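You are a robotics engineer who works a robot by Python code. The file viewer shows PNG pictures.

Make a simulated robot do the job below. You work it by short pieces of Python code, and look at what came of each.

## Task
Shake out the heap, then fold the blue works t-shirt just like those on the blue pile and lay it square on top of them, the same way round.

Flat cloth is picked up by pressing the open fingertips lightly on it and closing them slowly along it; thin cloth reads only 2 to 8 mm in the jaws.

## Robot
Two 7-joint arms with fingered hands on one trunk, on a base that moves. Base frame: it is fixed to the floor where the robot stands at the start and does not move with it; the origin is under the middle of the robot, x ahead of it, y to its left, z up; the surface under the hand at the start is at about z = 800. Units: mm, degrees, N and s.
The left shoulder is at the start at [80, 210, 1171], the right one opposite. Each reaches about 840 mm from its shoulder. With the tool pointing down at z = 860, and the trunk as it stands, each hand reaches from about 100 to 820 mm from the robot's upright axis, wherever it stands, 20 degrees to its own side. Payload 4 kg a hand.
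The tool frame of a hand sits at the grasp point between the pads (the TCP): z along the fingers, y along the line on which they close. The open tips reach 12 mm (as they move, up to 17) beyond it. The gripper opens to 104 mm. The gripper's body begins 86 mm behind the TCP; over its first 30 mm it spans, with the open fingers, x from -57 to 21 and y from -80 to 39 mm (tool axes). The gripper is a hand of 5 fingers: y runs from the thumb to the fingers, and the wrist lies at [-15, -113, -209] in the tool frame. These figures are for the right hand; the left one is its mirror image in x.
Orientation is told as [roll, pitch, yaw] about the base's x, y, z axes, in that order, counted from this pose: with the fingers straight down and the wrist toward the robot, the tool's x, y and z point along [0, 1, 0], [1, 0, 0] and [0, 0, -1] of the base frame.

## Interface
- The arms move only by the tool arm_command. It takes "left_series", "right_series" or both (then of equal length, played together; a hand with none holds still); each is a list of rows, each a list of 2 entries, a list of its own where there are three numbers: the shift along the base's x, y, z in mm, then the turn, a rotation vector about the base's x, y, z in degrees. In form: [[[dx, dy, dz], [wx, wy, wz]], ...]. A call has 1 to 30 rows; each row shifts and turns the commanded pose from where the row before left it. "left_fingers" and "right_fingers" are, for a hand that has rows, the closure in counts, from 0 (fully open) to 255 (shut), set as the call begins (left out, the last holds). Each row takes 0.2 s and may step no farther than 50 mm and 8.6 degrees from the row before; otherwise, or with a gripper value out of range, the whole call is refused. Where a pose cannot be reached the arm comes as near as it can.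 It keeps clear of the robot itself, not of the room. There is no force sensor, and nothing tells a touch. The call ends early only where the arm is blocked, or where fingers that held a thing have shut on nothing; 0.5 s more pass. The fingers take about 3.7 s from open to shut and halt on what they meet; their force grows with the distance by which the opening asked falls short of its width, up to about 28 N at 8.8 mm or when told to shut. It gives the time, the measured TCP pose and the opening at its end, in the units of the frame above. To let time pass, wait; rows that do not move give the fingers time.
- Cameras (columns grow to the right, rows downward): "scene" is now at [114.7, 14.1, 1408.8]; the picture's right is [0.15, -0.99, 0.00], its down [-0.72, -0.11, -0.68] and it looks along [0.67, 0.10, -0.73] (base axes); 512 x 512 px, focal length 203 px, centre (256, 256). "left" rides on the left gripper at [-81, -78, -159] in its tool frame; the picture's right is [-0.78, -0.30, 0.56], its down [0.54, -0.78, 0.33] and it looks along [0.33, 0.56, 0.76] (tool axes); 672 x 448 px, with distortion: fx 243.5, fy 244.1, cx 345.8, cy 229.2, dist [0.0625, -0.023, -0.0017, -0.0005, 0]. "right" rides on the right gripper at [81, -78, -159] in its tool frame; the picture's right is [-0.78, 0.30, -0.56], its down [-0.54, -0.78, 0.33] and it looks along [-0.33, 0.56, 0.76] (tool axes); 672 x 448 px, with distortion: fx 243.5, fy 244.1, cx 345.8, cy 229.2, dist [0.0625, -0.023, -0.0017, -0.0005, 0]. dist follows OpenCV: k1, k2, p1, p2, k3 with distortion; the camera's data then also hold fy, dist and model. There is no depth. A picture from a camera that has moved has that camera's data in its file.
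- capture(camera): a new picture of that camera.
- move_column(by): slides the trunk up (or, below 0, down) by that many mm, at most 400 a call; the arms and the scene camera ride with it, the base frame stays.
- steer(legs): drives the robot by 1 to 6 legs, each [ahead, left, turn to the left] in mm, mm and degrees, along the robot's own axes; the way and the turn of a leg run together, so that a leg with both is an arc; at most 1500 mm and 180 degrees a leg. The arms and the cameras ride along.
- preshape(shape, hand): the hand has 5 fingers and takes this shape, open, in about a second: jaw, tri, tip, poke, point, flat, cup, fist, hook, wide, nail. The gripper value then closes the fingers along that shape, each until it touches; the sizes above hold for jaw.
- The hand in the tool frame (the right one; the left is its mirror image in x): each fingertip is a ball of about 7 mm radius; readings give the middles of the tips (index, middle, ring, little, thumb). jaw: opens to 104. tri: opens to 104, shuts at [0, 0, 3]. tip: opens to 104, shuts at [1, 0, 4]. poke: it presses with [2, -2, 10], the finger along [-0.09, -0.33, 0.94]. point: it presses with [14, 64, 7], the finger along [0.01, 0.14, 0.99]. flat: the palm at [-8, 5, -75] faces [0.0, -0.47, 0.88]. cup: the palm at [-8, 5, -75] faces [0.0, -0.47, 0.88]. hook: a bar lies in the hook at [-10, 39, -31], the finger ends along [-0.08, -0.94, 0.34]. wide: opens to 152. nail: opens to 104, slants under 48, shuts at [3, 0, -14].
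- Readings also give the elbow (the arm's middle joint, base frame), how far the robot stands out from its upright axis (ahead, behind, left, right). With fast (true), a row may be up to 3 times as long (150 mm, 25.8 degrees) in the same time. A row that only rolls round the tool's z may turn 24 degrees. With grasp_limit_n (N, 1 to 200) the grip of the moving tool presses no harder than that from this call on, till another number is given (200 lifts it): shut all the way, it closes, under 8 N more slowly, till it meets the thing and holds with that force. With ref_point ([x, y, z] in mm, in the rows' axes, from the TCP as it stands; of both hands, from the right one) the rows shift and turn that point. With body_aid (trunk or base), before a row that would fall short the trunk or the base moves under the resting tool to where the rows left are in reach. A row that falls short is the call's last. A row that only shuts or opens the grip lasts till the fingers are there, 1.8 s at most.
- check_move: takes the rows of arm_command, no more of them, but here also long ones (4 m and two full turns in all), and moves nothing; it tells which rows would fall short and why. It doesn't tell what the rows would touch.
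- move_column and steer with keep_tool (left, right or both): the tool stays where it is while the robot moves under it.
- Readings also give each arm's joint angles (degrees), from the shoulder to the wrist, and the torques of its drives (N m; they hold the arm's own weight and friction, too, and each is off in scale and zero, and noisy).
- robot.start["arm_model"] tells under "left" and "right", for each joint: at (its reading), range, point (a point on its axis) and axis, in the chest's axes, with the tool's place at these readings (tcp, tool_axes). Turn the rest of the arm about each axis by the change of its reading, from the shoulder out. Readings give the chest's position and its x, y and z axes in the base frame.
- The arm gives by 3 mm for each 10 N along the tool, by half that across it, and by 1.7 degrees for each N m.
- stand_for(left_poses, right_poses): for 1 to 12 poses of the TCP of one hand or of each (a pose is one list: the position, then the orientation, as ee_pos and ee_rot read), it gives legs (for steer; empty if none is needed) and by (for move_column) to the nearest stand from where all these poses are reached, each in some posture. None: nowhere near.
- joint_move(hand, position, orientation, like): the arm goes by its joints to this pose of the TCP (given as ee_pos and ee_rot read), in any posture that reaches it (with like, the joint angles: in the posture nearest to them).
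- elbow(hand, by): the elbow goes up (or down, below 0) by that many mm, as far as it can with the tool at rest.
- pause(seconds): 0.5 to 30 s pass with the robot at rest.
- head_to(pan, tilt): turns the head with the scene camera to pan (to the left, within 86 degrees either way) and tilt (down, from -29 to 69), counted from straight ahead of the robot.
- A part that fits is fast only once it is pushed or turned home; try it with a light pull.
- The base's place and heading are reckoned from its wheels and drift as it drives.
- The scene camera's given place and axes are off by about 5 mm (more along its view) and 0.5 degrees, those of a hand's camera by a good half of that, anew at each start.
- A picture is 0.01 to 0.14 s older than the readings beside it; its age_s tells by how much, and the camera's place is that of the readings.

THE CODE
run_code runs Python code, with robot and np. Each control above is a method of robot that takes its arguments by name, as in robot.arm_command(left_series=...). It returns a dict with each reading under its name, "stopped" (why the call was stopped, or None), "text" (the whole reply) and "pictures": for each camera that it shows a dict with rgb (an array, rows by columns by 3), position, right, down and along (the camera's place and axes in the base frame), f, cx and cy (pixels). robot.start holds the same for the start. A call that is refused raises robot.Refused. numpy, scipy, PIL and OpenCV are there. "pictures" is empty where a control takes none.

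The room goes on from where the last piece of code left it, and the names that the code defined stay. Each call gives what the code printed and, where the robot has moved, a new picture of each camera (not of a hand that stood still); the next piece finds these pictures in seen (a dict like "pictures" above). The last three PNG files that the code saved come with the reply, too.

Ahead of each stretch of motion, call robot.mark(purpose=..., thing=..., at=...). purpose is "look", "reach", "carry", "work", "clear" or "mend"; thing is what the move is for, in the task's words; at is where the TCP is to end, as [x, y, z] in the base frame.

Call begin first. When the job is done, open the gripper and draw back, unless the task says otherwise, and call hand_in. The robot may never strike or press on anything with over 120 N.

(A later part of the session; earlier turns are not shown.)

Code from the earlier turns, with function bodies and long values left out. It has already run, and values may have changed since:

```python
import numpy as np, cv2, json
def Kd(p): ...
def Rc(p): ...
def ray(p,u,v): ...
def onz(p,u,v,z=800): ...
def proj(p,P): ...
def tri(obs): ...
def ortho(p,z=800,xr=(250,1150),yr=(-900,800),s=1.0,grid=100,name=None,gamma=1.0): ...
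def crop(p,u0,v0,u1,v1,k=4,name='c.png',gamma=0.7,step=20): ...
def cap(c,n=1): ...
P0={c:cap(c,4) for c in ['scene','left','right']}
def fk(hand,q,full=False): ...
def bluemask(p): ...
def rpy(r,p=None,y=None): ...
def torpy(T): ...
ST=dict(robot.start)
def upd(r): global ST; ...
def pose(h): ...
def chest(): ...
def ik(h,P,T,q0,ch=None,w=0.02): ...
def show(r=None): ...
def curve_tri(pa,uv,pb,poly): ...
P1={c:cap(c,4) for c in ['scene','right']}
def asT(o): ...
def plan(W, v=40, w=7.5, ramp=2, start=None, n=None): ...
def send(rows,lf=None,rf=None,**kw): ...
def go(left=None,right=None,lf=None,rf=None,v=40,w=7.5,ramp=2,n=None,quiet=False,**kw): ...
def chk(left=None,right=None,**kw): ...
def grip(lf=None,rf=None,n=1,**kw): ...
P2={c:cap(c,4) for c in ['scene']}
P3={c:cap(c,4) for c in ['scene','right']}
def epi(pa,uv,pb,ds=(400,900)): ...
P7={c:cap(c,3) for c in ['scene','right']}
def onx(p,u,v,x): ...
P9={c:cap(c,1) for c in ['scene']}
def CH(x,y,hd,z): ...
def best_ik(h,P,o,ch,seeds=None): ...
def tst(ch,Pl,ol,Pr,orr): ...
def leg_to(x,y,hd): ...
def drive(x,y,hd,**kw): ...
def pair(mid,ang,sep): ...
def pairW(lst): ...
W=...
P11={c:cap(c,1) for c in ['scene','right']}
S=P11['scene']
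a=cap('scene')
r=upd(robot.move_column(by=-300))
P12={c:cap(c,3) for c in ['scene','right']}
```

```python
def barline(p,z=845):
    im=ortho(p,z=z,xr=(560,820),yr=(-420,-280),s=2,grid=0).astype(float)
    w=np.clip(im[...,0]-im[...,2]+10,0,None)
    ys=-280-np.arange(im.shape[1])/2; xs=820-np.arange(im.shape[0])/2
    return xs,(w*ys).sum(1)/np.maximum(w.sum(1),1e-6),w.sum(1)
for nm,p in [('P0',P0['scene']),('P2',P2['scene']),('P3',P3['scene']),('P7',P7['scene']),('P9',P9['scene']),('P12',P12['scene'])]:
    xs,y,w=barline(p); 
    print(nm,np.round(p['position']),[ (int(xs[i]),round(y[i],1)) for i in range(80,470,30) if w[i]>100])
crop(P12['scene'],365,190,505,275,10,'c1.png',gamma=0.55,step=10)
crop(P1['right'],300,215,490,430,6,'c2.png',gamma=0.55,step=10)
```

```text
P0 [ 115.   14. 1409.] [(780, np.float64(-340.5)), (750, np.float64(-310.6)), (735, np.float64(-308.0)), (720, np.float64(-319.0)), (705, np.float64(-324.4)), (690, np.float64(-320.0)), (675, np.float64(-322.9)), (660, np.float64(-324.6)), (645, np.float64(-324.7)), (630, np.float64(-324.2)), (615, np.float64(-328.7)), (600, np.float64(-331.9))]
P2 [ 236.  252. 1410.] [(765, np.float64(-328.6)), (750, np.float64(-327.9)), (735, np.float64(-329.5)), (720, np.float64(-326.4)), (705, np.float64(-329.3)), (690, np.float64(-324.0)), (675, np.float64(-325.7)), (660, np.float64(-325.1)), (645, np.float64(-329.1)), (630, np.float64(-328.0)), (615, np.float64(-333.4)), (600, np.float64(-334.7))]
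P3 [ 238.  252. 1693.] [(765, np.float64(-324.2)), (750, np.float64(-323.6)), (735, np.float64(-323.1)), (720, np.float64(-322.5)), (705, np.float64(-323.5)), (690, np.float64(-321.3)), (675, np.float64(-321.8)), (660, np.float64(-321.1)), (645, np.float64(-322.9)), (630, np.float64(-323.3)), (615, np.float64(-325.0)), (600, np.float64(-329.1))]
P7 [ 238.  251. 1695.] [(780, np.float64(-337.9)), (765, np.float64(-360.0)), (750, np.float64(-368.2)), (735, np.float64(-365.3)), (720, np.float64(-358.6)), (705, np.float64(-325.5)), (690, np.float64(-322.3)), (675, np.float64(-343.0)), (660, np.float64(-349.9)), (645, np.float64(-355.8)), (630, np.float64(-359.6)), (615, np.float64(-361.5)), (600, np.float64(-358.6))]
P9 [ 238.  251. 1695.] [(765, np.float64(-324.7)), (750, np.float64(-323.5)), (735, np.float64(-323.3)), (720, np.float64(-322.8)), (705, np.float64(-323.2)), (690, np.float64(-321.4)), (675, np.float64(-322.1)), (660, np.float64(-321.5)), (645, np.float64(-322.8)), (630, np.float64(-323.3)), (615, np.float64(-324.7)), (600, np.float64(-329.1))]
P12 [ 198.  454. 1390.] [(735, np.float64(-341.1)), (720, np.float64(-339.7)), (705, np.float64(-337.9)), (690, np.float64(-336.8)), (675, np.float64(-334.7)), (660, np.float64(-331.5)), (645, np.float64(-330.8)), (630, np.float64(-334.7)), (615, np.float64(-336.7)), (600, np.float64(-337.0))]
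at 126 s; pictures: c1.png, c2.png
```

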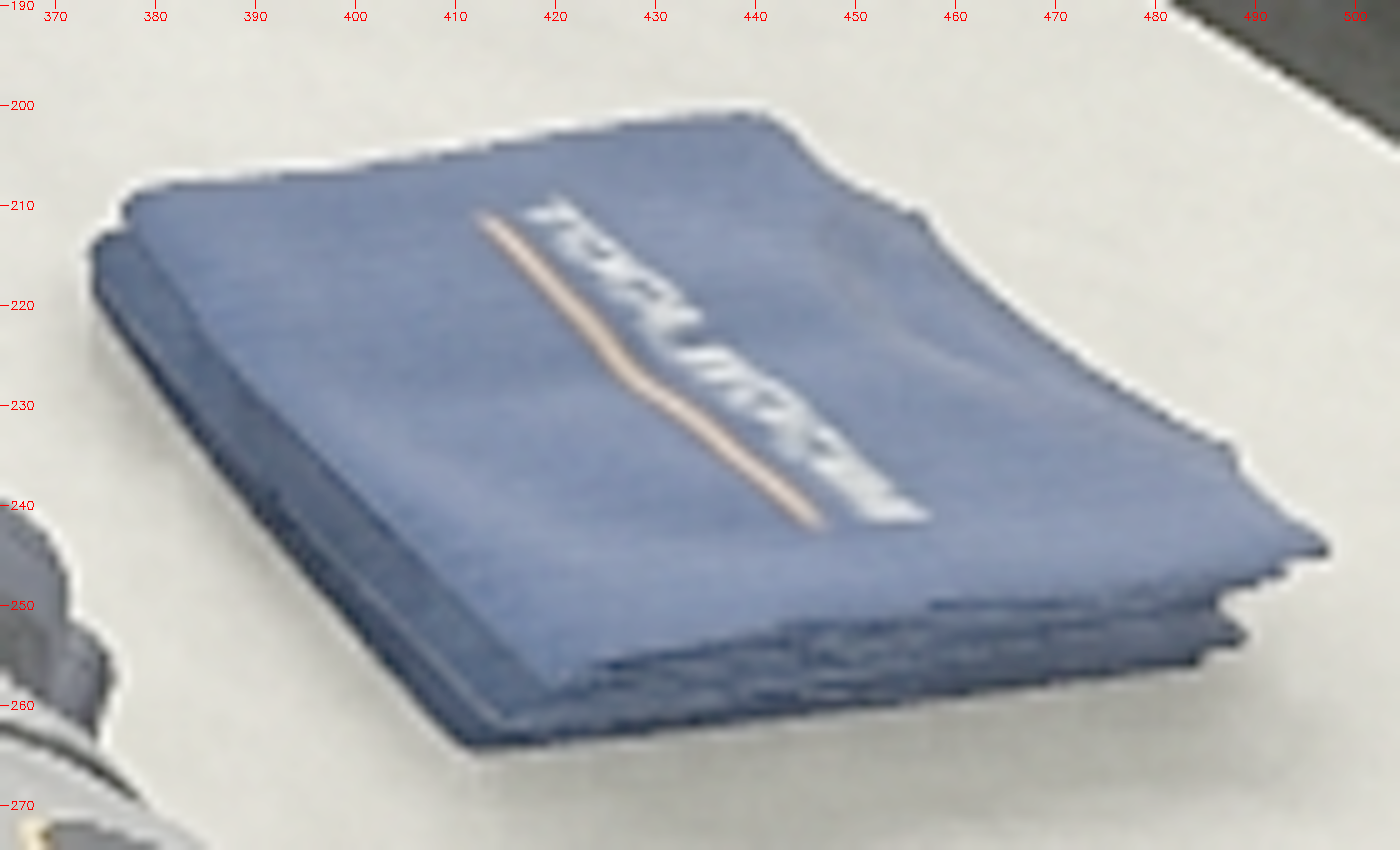

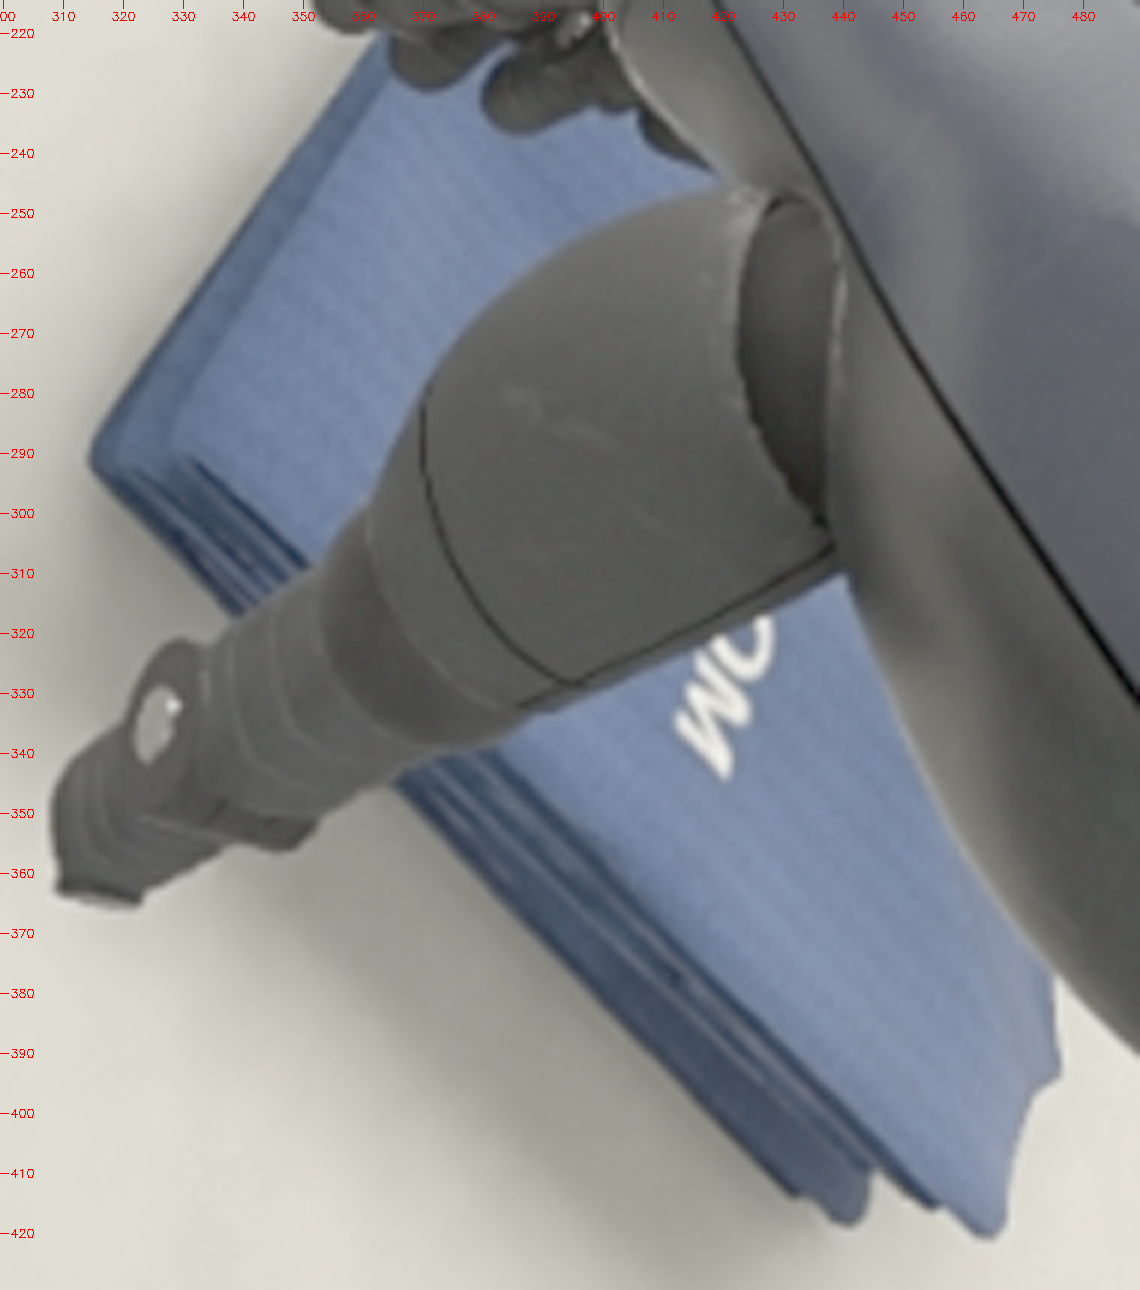

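```python
robot.mark(purpose='work',thing='spread the t-shirt face down on the table',at=[450,-70,826])
r=drive(93,275,-47)
W=pairW([((660,-35,920),0,412,[25,-22,-66],[18,-10,-58]),((655,-70,828),0,414,[25,-15,-68],[12,0,-65])])
chk(**W)
```

```text
t 128.9 stopped: None base [95.6, 276.9, -46.8] chest z 1156.0
  left [876.2, -1.8, 1020.8] [24.9, -27.8, -63.8] w 0.0 q [30.7, 55.6, -20.6, 69.0, 24.4, -52.3, -27.6] elb [534.0, 300.0, 971.0]
  right [463.5, -2.2, 1019.9] [21.9, -19.8, -49.8] w 0.0 q [10.7, 78.0, -81.5, 116.3, 22.2, -93.4, 101.1] elb [137.0, -185.0, 1091.0]
every row is in reach
left fingertips at the last pose, as now bent (base frame): [[860.0, -76.0, 822.0], [872.0, -71.0, 827.0], [884.0, -58.0, 839.0], [892.0, -52.0, 856.0], [861.0, -63.0, 823.0]]
right fingertips at the last pose, as now bent (base frame): [[458.0, -72.0, 824.0], [439.0, -75.0, 821.0], [424.0, -82.0, 822.0], [409.0, -90.0, 830.0], [448.0, -66.0, 825.0]]
at 129 s; pictures: scene, right, left
```

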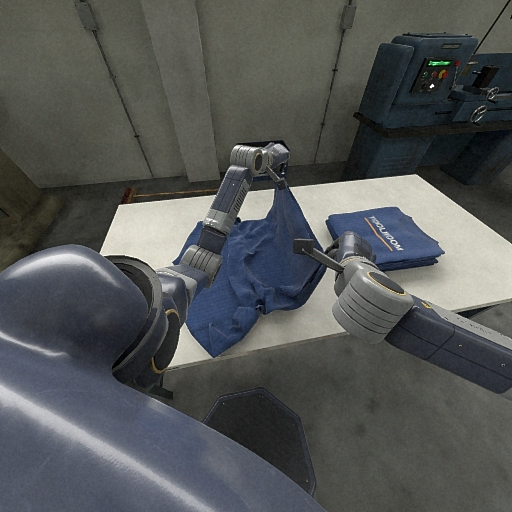

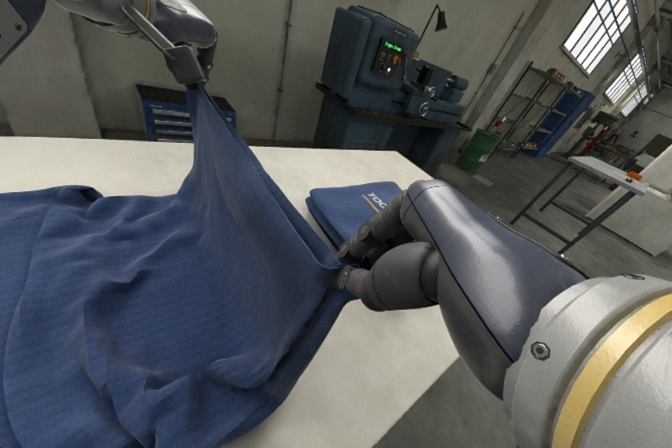

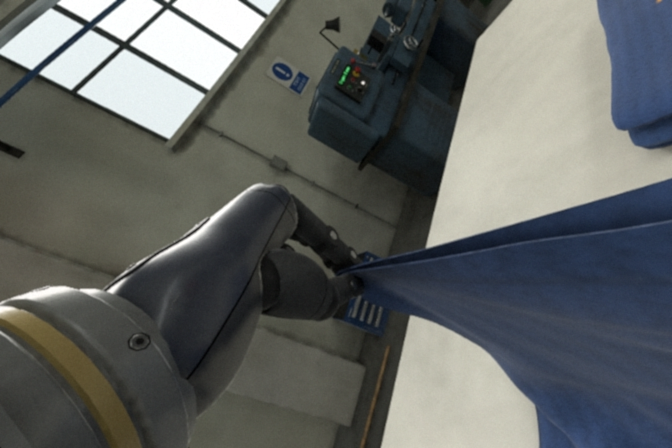

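```python
W=pairW([((660,-45,920),0,412,[25,-22,-66],[18,-10,-58]),((655,-85,826),0,414,[25,-15,-68],[12,0,-65])])
r=go(**W,v=25,w=5)
robot.mark(purpose='clear',thing='hem of the t-shirt',at=[440,-70,950])
r=grip(lf=130,rf=130,n=3); show(r)
P13={c:cap(c,3) for c in ['scene','right','left']}
ortho(P13['scene'],xr=(300,1150),yr=(-600,800),name='o1.png',gamma=0.6)
crop(P13['right'],150,100,500,400,4,'c2.png',gamma=0.55,step=20)
```

```text
t 133.3 stopped: None base [95.5, 276.9, -46.8] chest z 1156.0
  left [861.9, -85.2, 826.5] [25.0, -15.2, -68.0] w 0.0 q [17.6, 56.1, -24.8, 35.7, 21.7, -31.8, -30.7] elb [517.0, 250.0, 974.0]
  right [448.5, -85.5, 826.6] [12.3, 0.0, -64.8] w 0.0 q [17.1, 63.0, -92.5, 94.6, 24.4, -83.8, 102.4] elb [96.0, -176.0, 1021.0]
t 135.8 stopped: None base [95.5, 276.9, -46.8] chest z 1156.0
  left [863.1, -85.7, 825.9] [25.0, -15.1, -68.0] w 51.7 q [17.5, 56.5, -24.7, 34.9, 22.0, -31.5, -31.0] elb [518.0, 249.0, 975.0]
  right [448.7, -85.9, 826.4] [12.3, 0.0, -64.9] w 50.7 q [17.1, 63.0, -92.5, 94.6, 24.4, -83.7, 102.3] elb [96.0, -176.0, 1020.0]
at 136 s; pictures: scene, right, left, o1.png, c2.png
```

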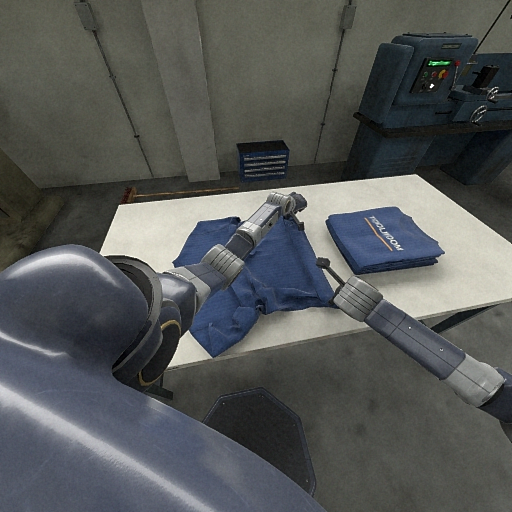

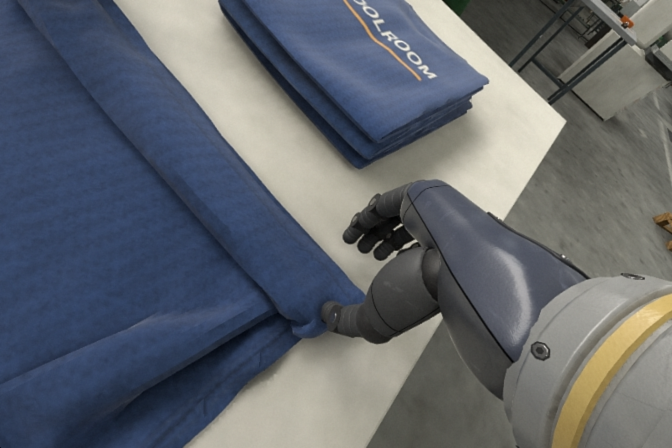

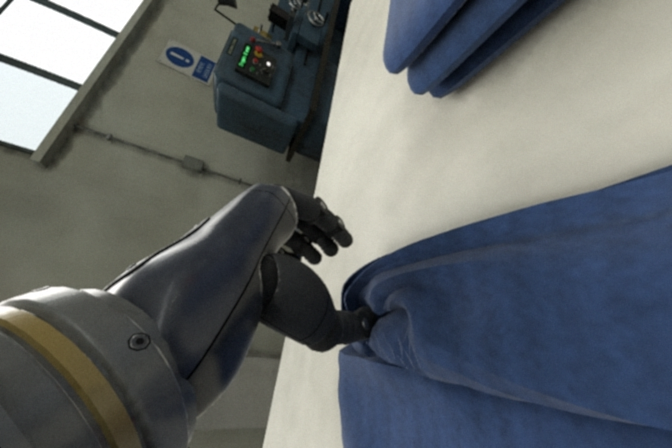

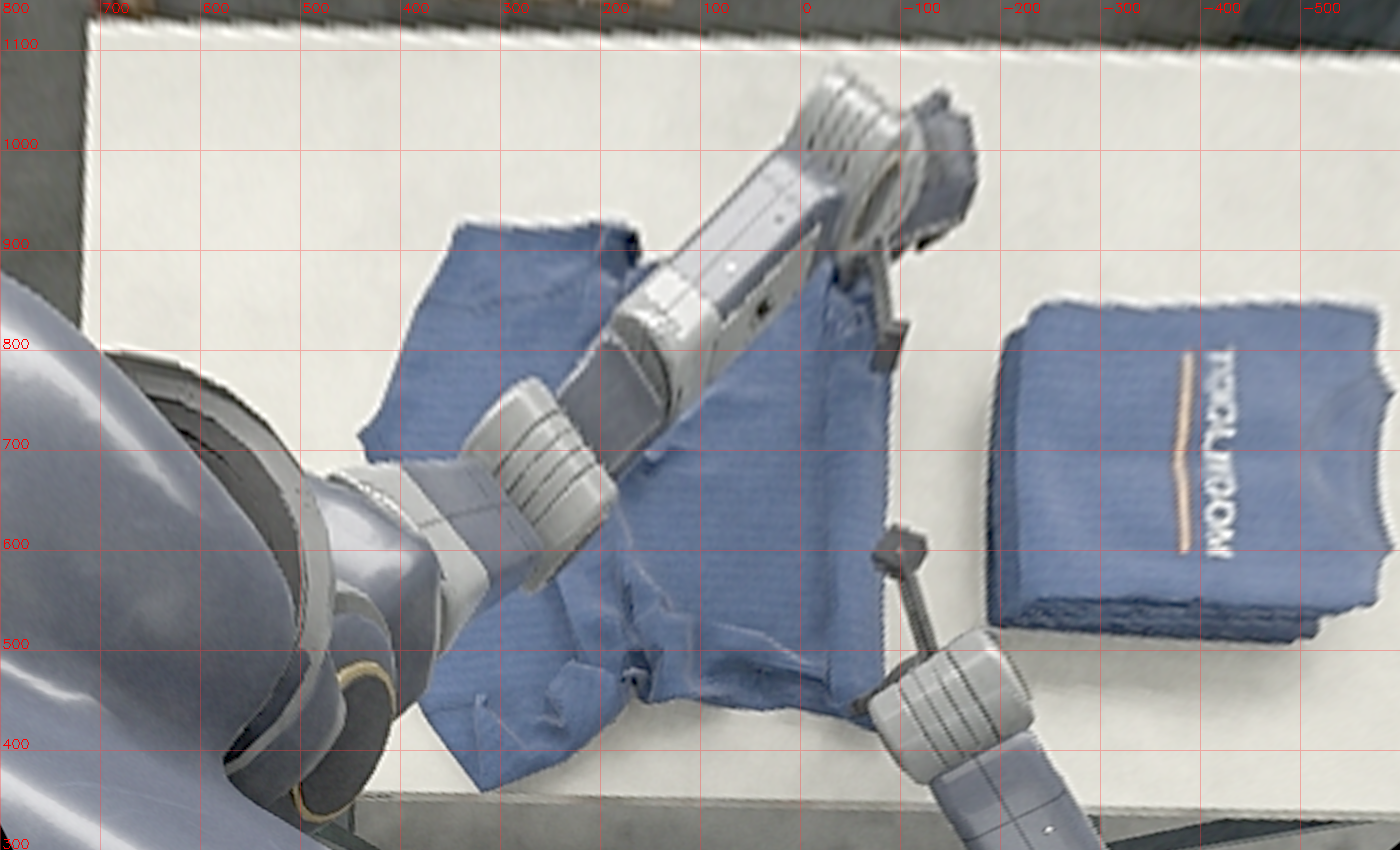

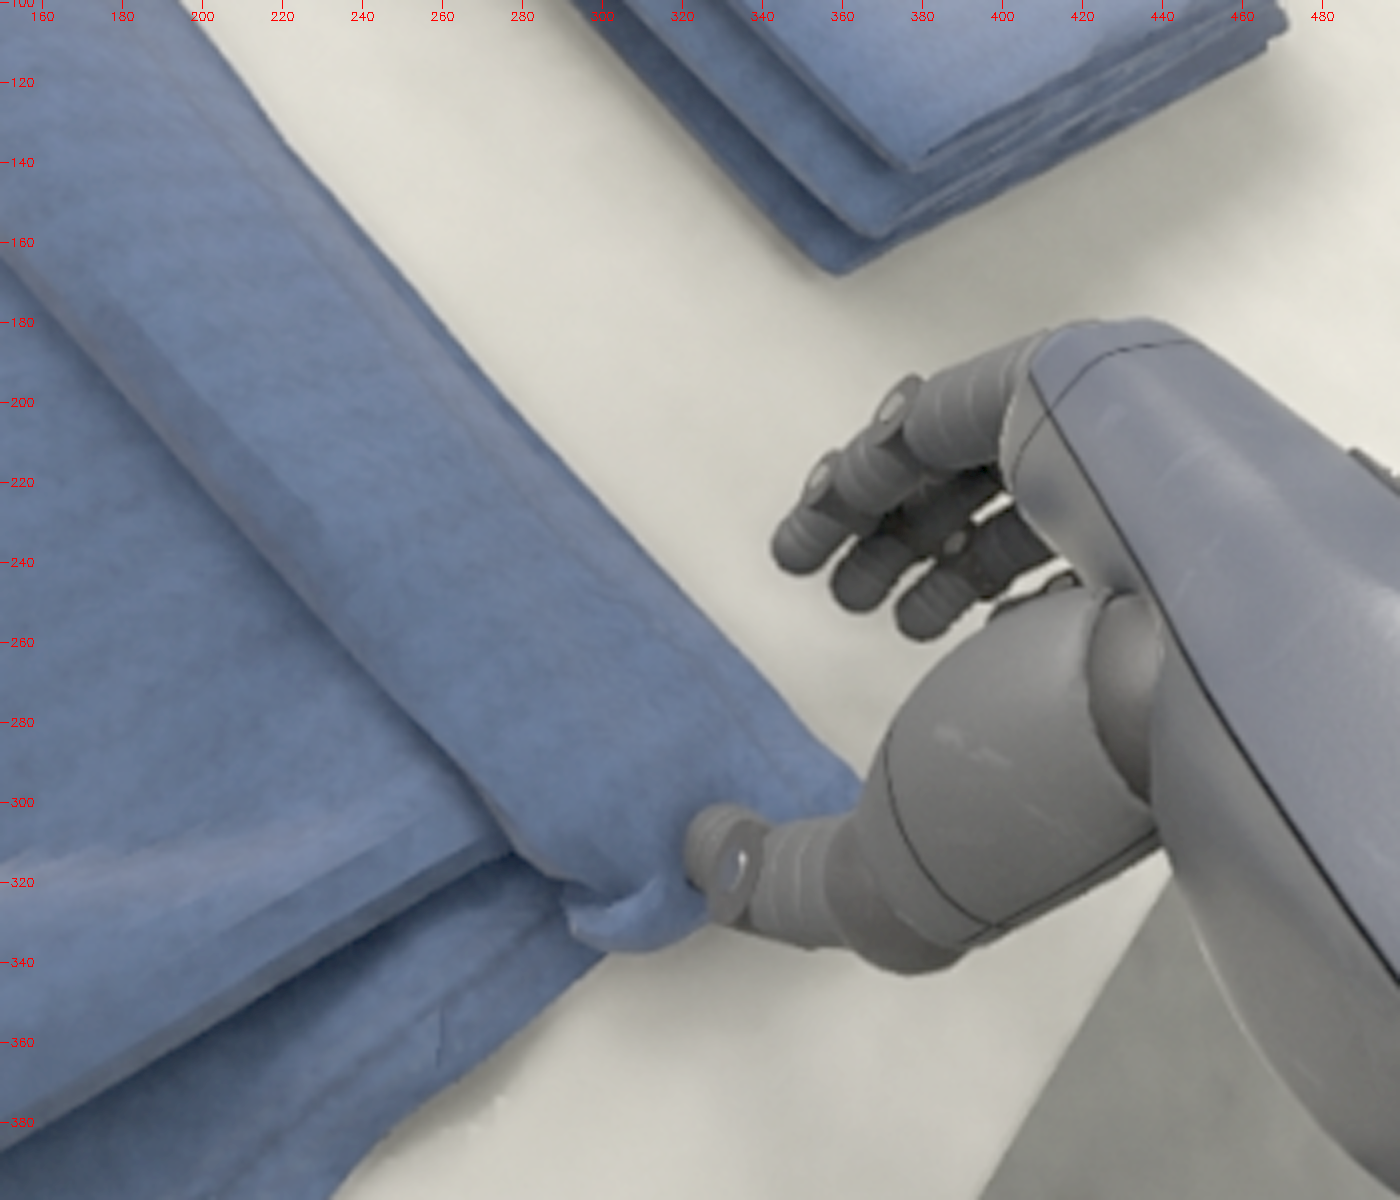

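```python
crop(P13['right'],210,0,500,180,5,'c2.png',gamma=0.5,step=20)
crop(P13['left'],370,0,600,110,6,'c1.png',gamma=0.5,step=20)
ortho(P13['right'],z=845,xr=(450,900),yr=(-600,-100),s=2.4,grid=50,name='pile.png',gamma=0.6)
```

```text
at 136 s; pictures: c2.png, c1.png, pile.png
```

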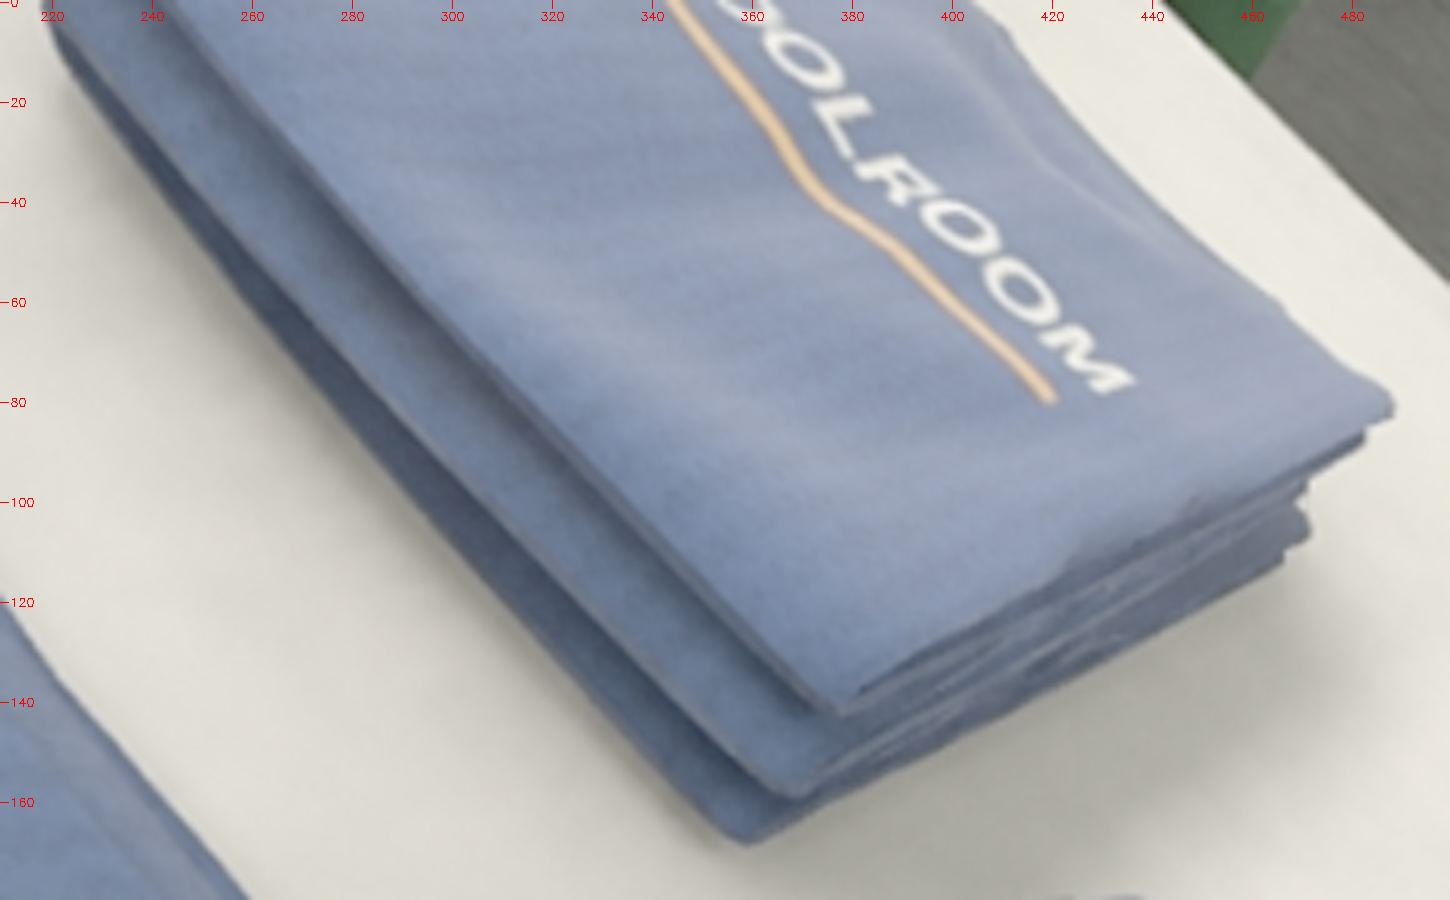

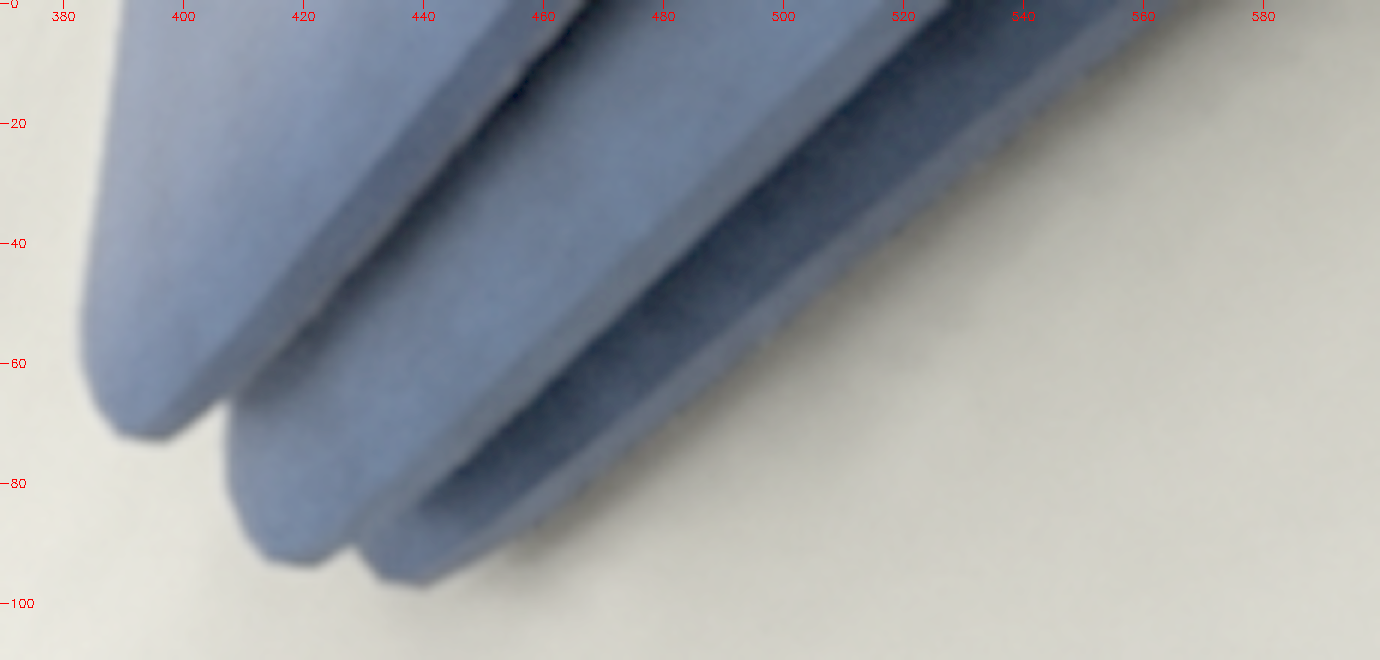

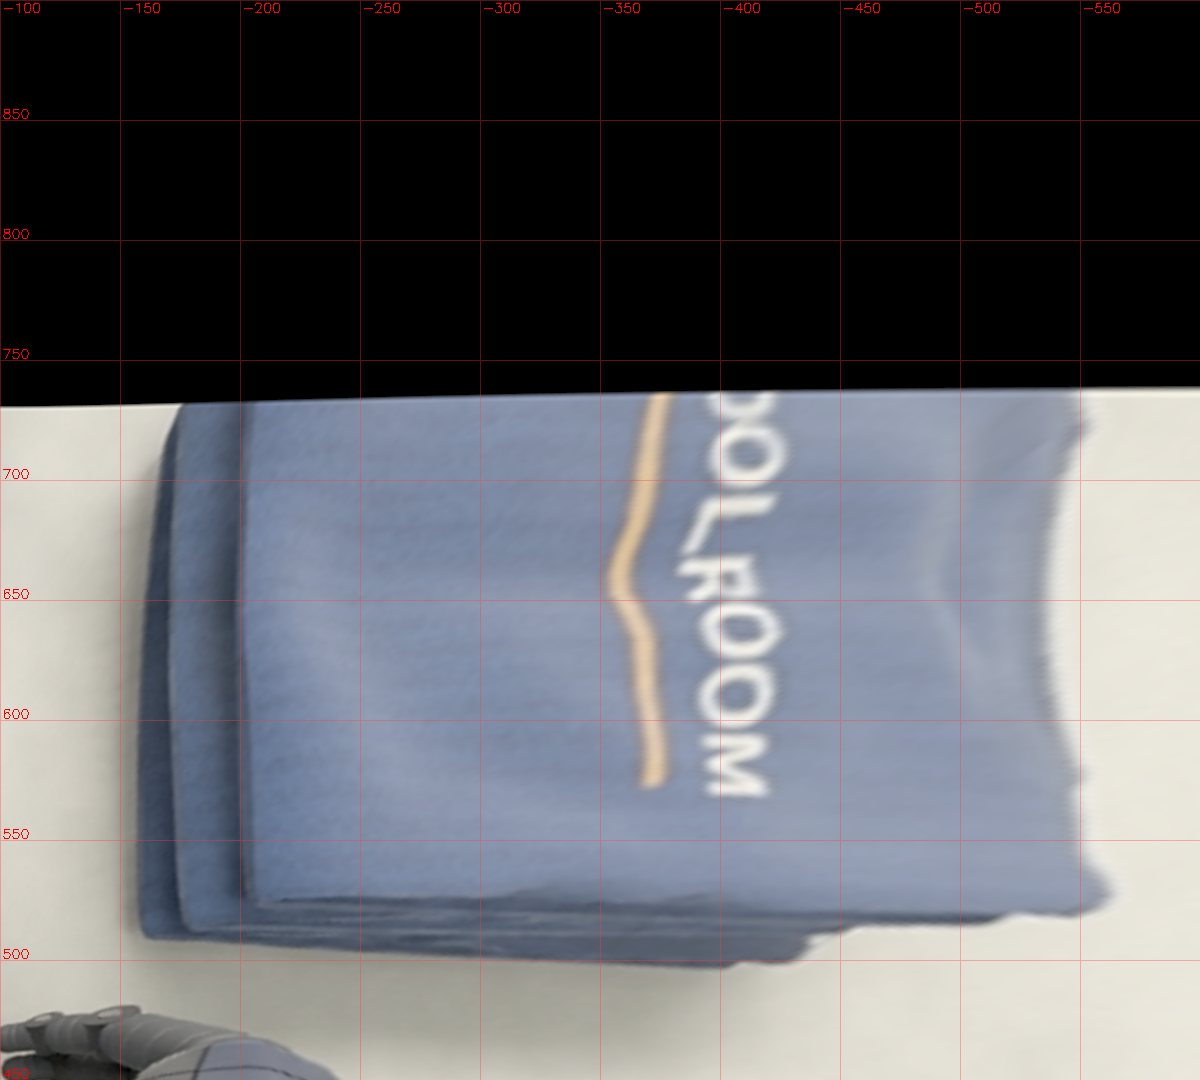

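```python
def rel2w(p,yaw=0,base=None):
    x,y,h=base or ST['robot x, y, heading']; c,s=np.cos(np.radians(h)),np.sin(np.radians(h))
    return [x+c*p[0]-s*p[1],y+s*p[0]+c*p[1],p[2]]
h=ST['robot x, y, heading'][2]
robot.mark(purpose='clear',thing='hem of the t-shirt',at=rel2w([465,-335,950]))
r=go(left=[([850,-85,900],[20,-12,-66]),(rel2w([452,175,950]),[0,0,h])],right=[([440,-90,900],[10,0,-62]),(rel2w([465,-335,950]),[0,0,h])],v=42,lf=130,rf=130)
robot.mark(purpose='reach',thing='collar and hem of the t-shirt',at=[642,410,812])
r=drive(190,255,0)
r=upd(robot.head_to(pan=0,tilt=55))
P14={c:cap(c,3) for c in ['scene','right','left']}
ortho(P14['scene'],xr=(300,1150),yr=(-600,800),name='o1.png',gamma=0.6)
```

```text
t 140.2 stopped: None base [95.5, 276.9, -46.8] chest z 1156.5
  left [532.8, 67.3, 950.4] [0.0, 0.2, -46.7] w 51.7 q [18.3, 32.4, -25.6, 122.3, 9.2, -114.5, 15.1] elb [437.0, 297.0, 894.0]
  right [169.6, -290.5, 949.0] [0.1, -0.1, -47.2] w 50.7 q [81.9, 75.7, -79.6, 112.6, 62.9, -71.9, 28.8] elb [-200.0, -140.0, 1079.0]
t 143.2 stopped: None base [192.4, 255.6, 2.9] chest z 1156.5
  left [630.8, 455.7, 950.0] [0.0, 0.2, 3.4] w 51.7 q [18.3, 32.3, -25.7, 122.3, 9.1, -114.5, 15.1] elb [393.0, 529.0, 893.0]
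  right [673.4, -52.1, 949.1] [0.1, -0.1, 3.0] w 50.7 q [81.9, 75.7, -79.5, 112.5, 62.9, -71.9, 28.7] elb [321.0, -239.0, 1079.0]
at 145 s; pictures: scene, right, left, o1.png
```

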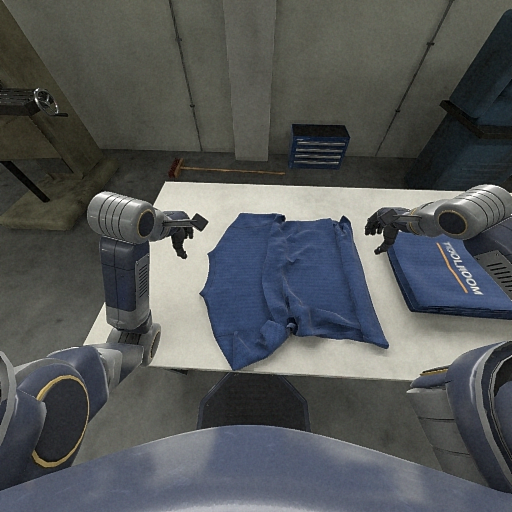

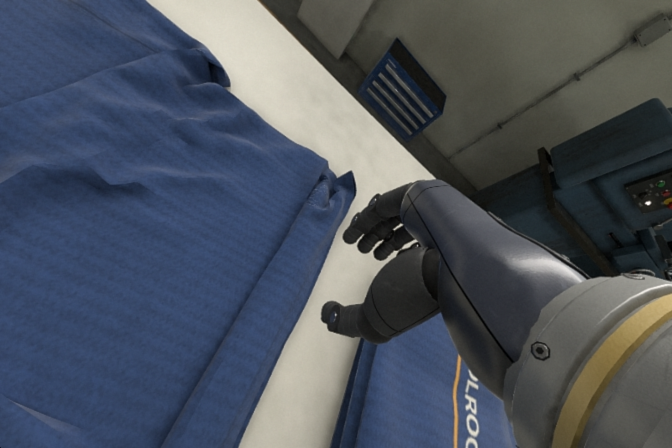

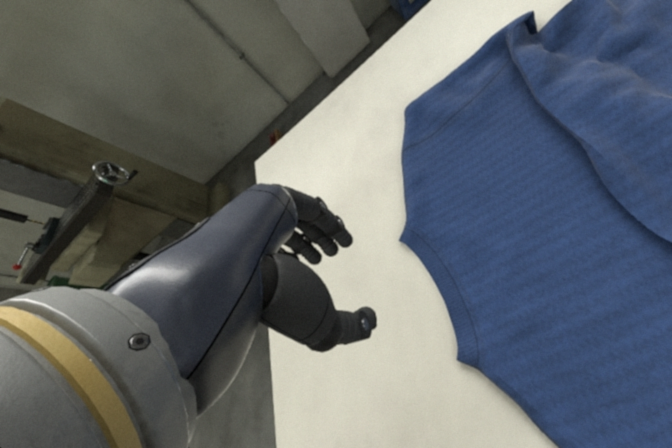

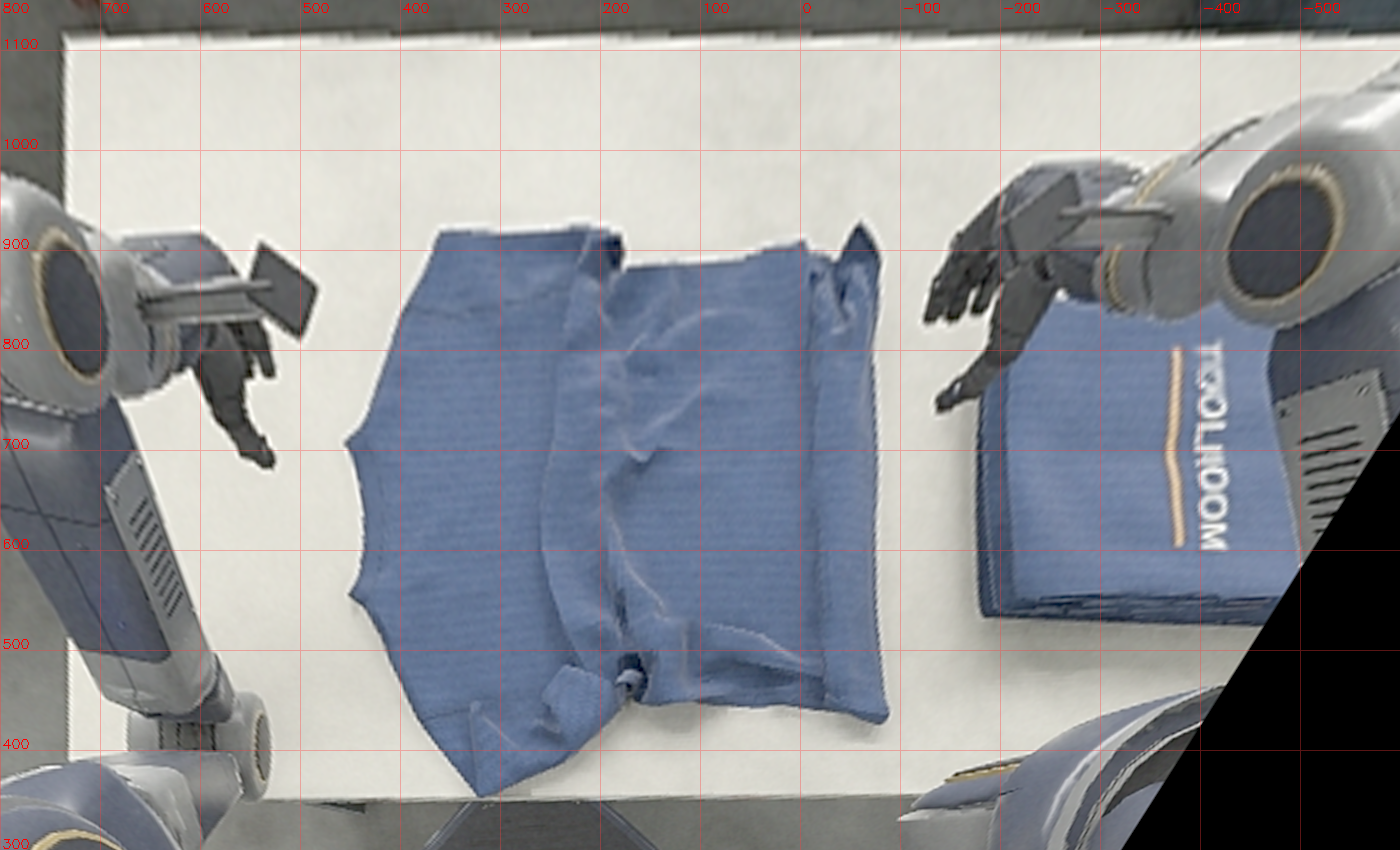

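```python
ortho(P14['left'],z=803,xr=(450,1000),yr=(50,600),s=2,grid=50,name='o2.png',gamma=0.55)
ortho(P14['right'],z=803,xr=(450,1000),yr=(-200,350),s=2,grid=50,name='o3.png',gamma=0.55)
S,L,R_=P14['scene'],P14['left'],P14['right']
print(tri([(L,399.5,239),(S,208.5,253.5)]),tri([(L,457,359),(S,199,294)]))
print(tri([(L,532,11),(R_,205,48),(S,282,213)]))
print(tri([(L,255,161),(S,165,181.5)]))
for P in ([635,410,812],[635,620,830]): print(ik('left',P,rpy(0,0,0),ST['left_joint angles']))
```

```text
(array([708.97272954, 446.83408311, 799.60182043]), [array([-1.8,  2.1]), array([ 1.1, -0.3])]) (array([555.88102602, 446.7710257 , 794.20746834]), [array([-4.4,  2.8]), array([ 1.8, -0.1])])
(array([869.12051126, 188.03726212, 850.75319469]), [array([-6.3, -2.2]), array([-4.2,  1.4]), array([1.6, 0.6])])
(array([1141.15517678,  741.78679468,  781.61466317]), [array([-1.2,  3.1]), array([ 1.8, -0.9])])
(array([ 16.5,   7.2, -30.6, 113.1,  -3.4, -83. ,  11.3]), 0.0, array([276., 483., 857.]))
(array([ 40.4,  17. , -12.5, 105.1,  21.5, -88.4, -24.6]), 0.0, array([307., 517., 865.]))
at 145 s; pictures: o2.png, o3.png
```

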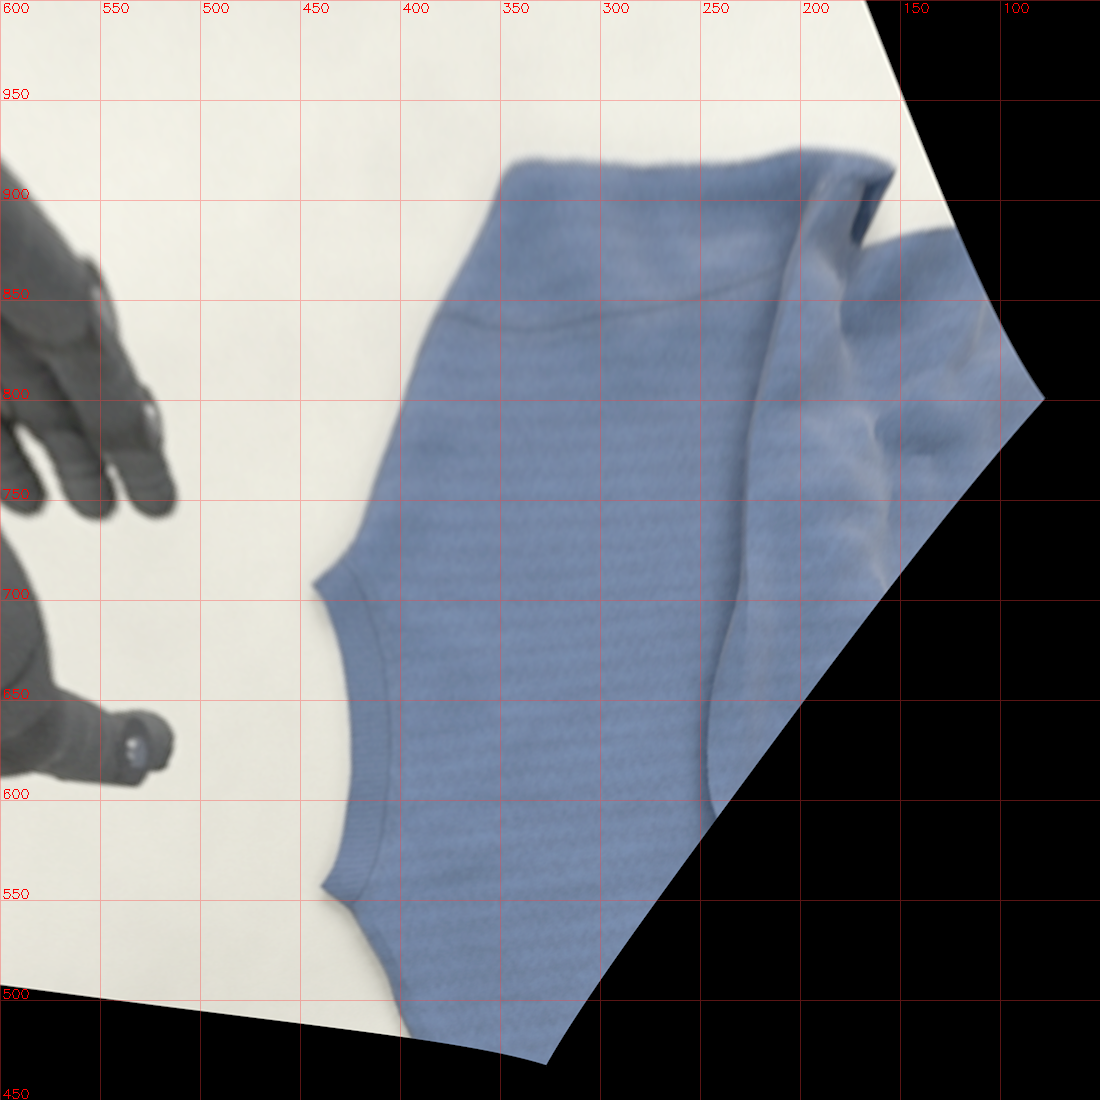

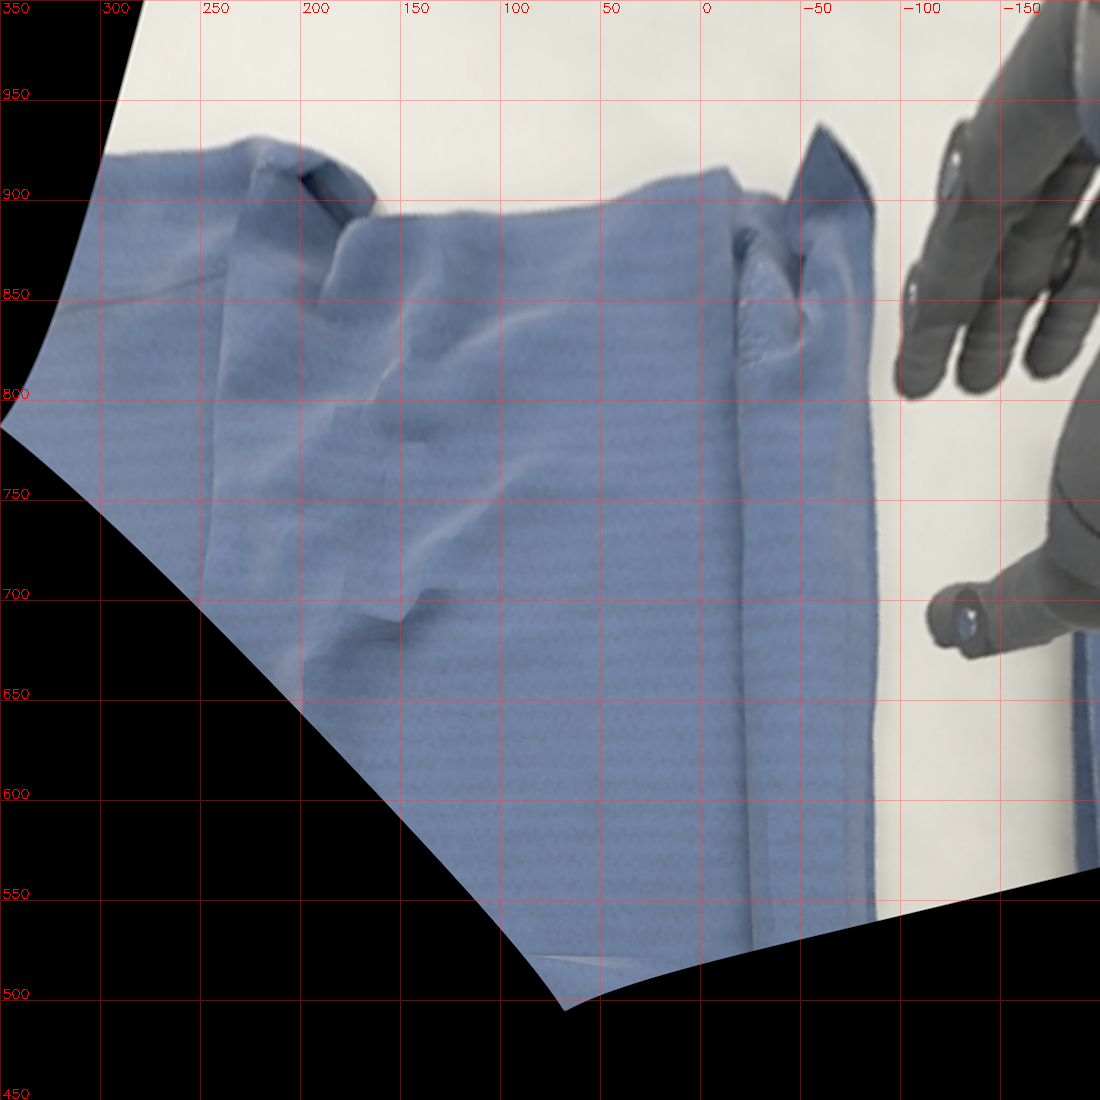

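```python
robot.mark(purpose='reach',thing='collar and hem of the t-shirt',at=[632,402,811])
r=upd(robot.elbow(hand='left',by=130)); show(r)
r=go(left=[([632,402,816],[0,0,0])],right=[([665,-84,816],[0,0,0])],v=35,lf=120,rf=130)
print(r['left_fingertips'],r['right_fingertips'],r['left_joint torques'],r['right_joint torques'])
```

```text
t 146.3 stopped: None base [192.4, 255.6, 2.9] chest z 1157.1
  left [630.4, 456.1, 949.7] [0.1, 0.2, 3.5] w 51.7 q [53.0, 63.8, -73.4, 122.3, 42.4, -96.4, 52.3] elb [393.0, 700.0, 1019.0]
  right [673.2, -51.7, 949.5] [0.0, -0.1, 3.0] w 50.7 q [81.9, 75.6, -79.6, 112.5, 62.8, -71.8, 28.7] elb [321.0, -239.0, 1079.0]
t 148.2 stopped: None base [192.4, 255.6, 2.9] chest z 1156.4
  left [632.0, 402.0, 816.7] [0.0, 0.2, 0.0] w 54.7 q [53.8, 48.8, -97.8, 114.2, 18.7, -79.4, 56.6] elb [368.0, 670.0, 961.0]
  right [664.5, -83.9, 815.5] [0.1, 0.0, 0.0] w 50.7 q [91.5, 59.8, -97.6, 105.6, 45.5, -56.6, 22.8] elb [271.0, -212.0, 1008.0]
[[-6.3, 33.2, 3.9], [10.2, 34.8, 4.0], [27.0, 34.7, 0.7], [41.6, 37.0, -12.0], [-0.1, -36.0, 3.5]] [[5.8, 32.1, 4.8], [-11.4, 33.6, 4.4], [-26.9, 33.2, -0.3], [-42.5, 35.0, -11.2], [0.1, -33.3, 3.5]] [-0.1, 6.5, 3.38, 3.52, -0.76, 0.66, 0.03] [0.09, 7.94, 3.72, 3.53, -0.34, 0.61, -0.04]
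at 148 s; pictures: scene, right, left
```

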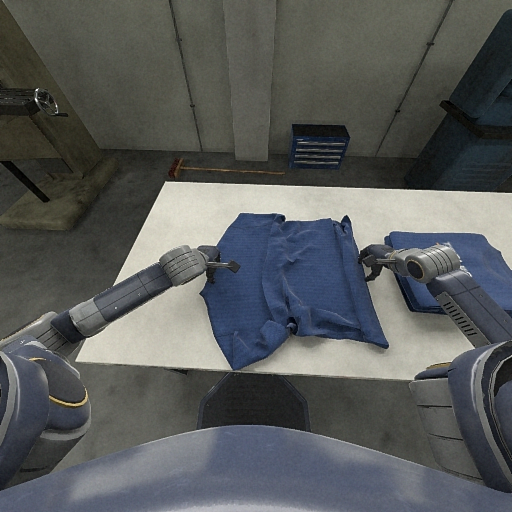

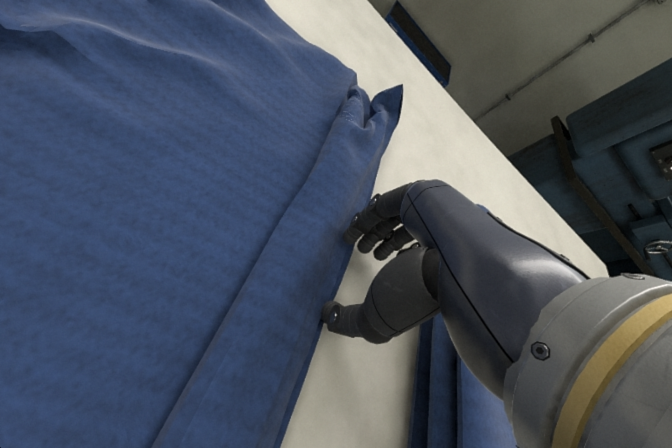

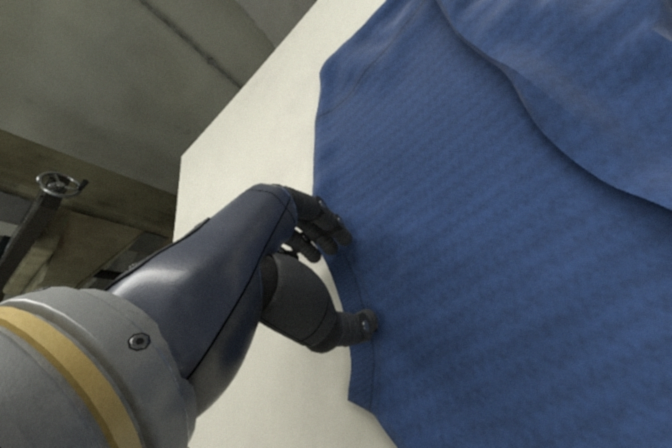

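```python
def shift(dl=None,dr=None,n=1,lf=None,rf=None,**kw):
    rows={}
    if dl is not None: rows['left']=[[(np.array(dl,float)/n).tolist(),[0,0,0]]]*n
    if dr is not None: rows['right']=[[(np.array(dr,float)/n).tolist(),[0,0,0]]]*n
    return send(rows,lf,rf,**kw)
def det(r):
    for h in('left','right'): print(h,r[h+'_ee_pos'],r[h+'_ee_rot'],r[h+'_gripper_width'],r[h+'_fingertips'],r[h+'_joint torques'])
r=shift([0,0,-6],[0,2,-5],n=2); det(r)
```

```text
left [631.8, 401.9, 812.2] [-0.1, 0.0, 0.1] 54.7 [[-6.2, 35.4, 4.1], [10.8, 35.2, 3.1], [27.0, 34.7, 0.7], [41.6, 37.0, -12.0], [-0.1, -36.0, 3.5]] [-0.84, 6.52, 2.87, 2.89, -0.22, 0.31, -0.01]
right [665.4, -82.6, 813.3] [0.0, -0.3, -0.1] 50.7 [[4.5, 32.5, 4.5], [-11.4, 33.6, 4.4], [-26.9, 33.2, -0.3], [-42.5, 35.0, -11.2], [0.1, -33.3, 3.5]] [-0.06, 6.79, 1.79, 2.6, 0.15, 0.25, -0.15]
at 149 s; pictures: scene, left
```

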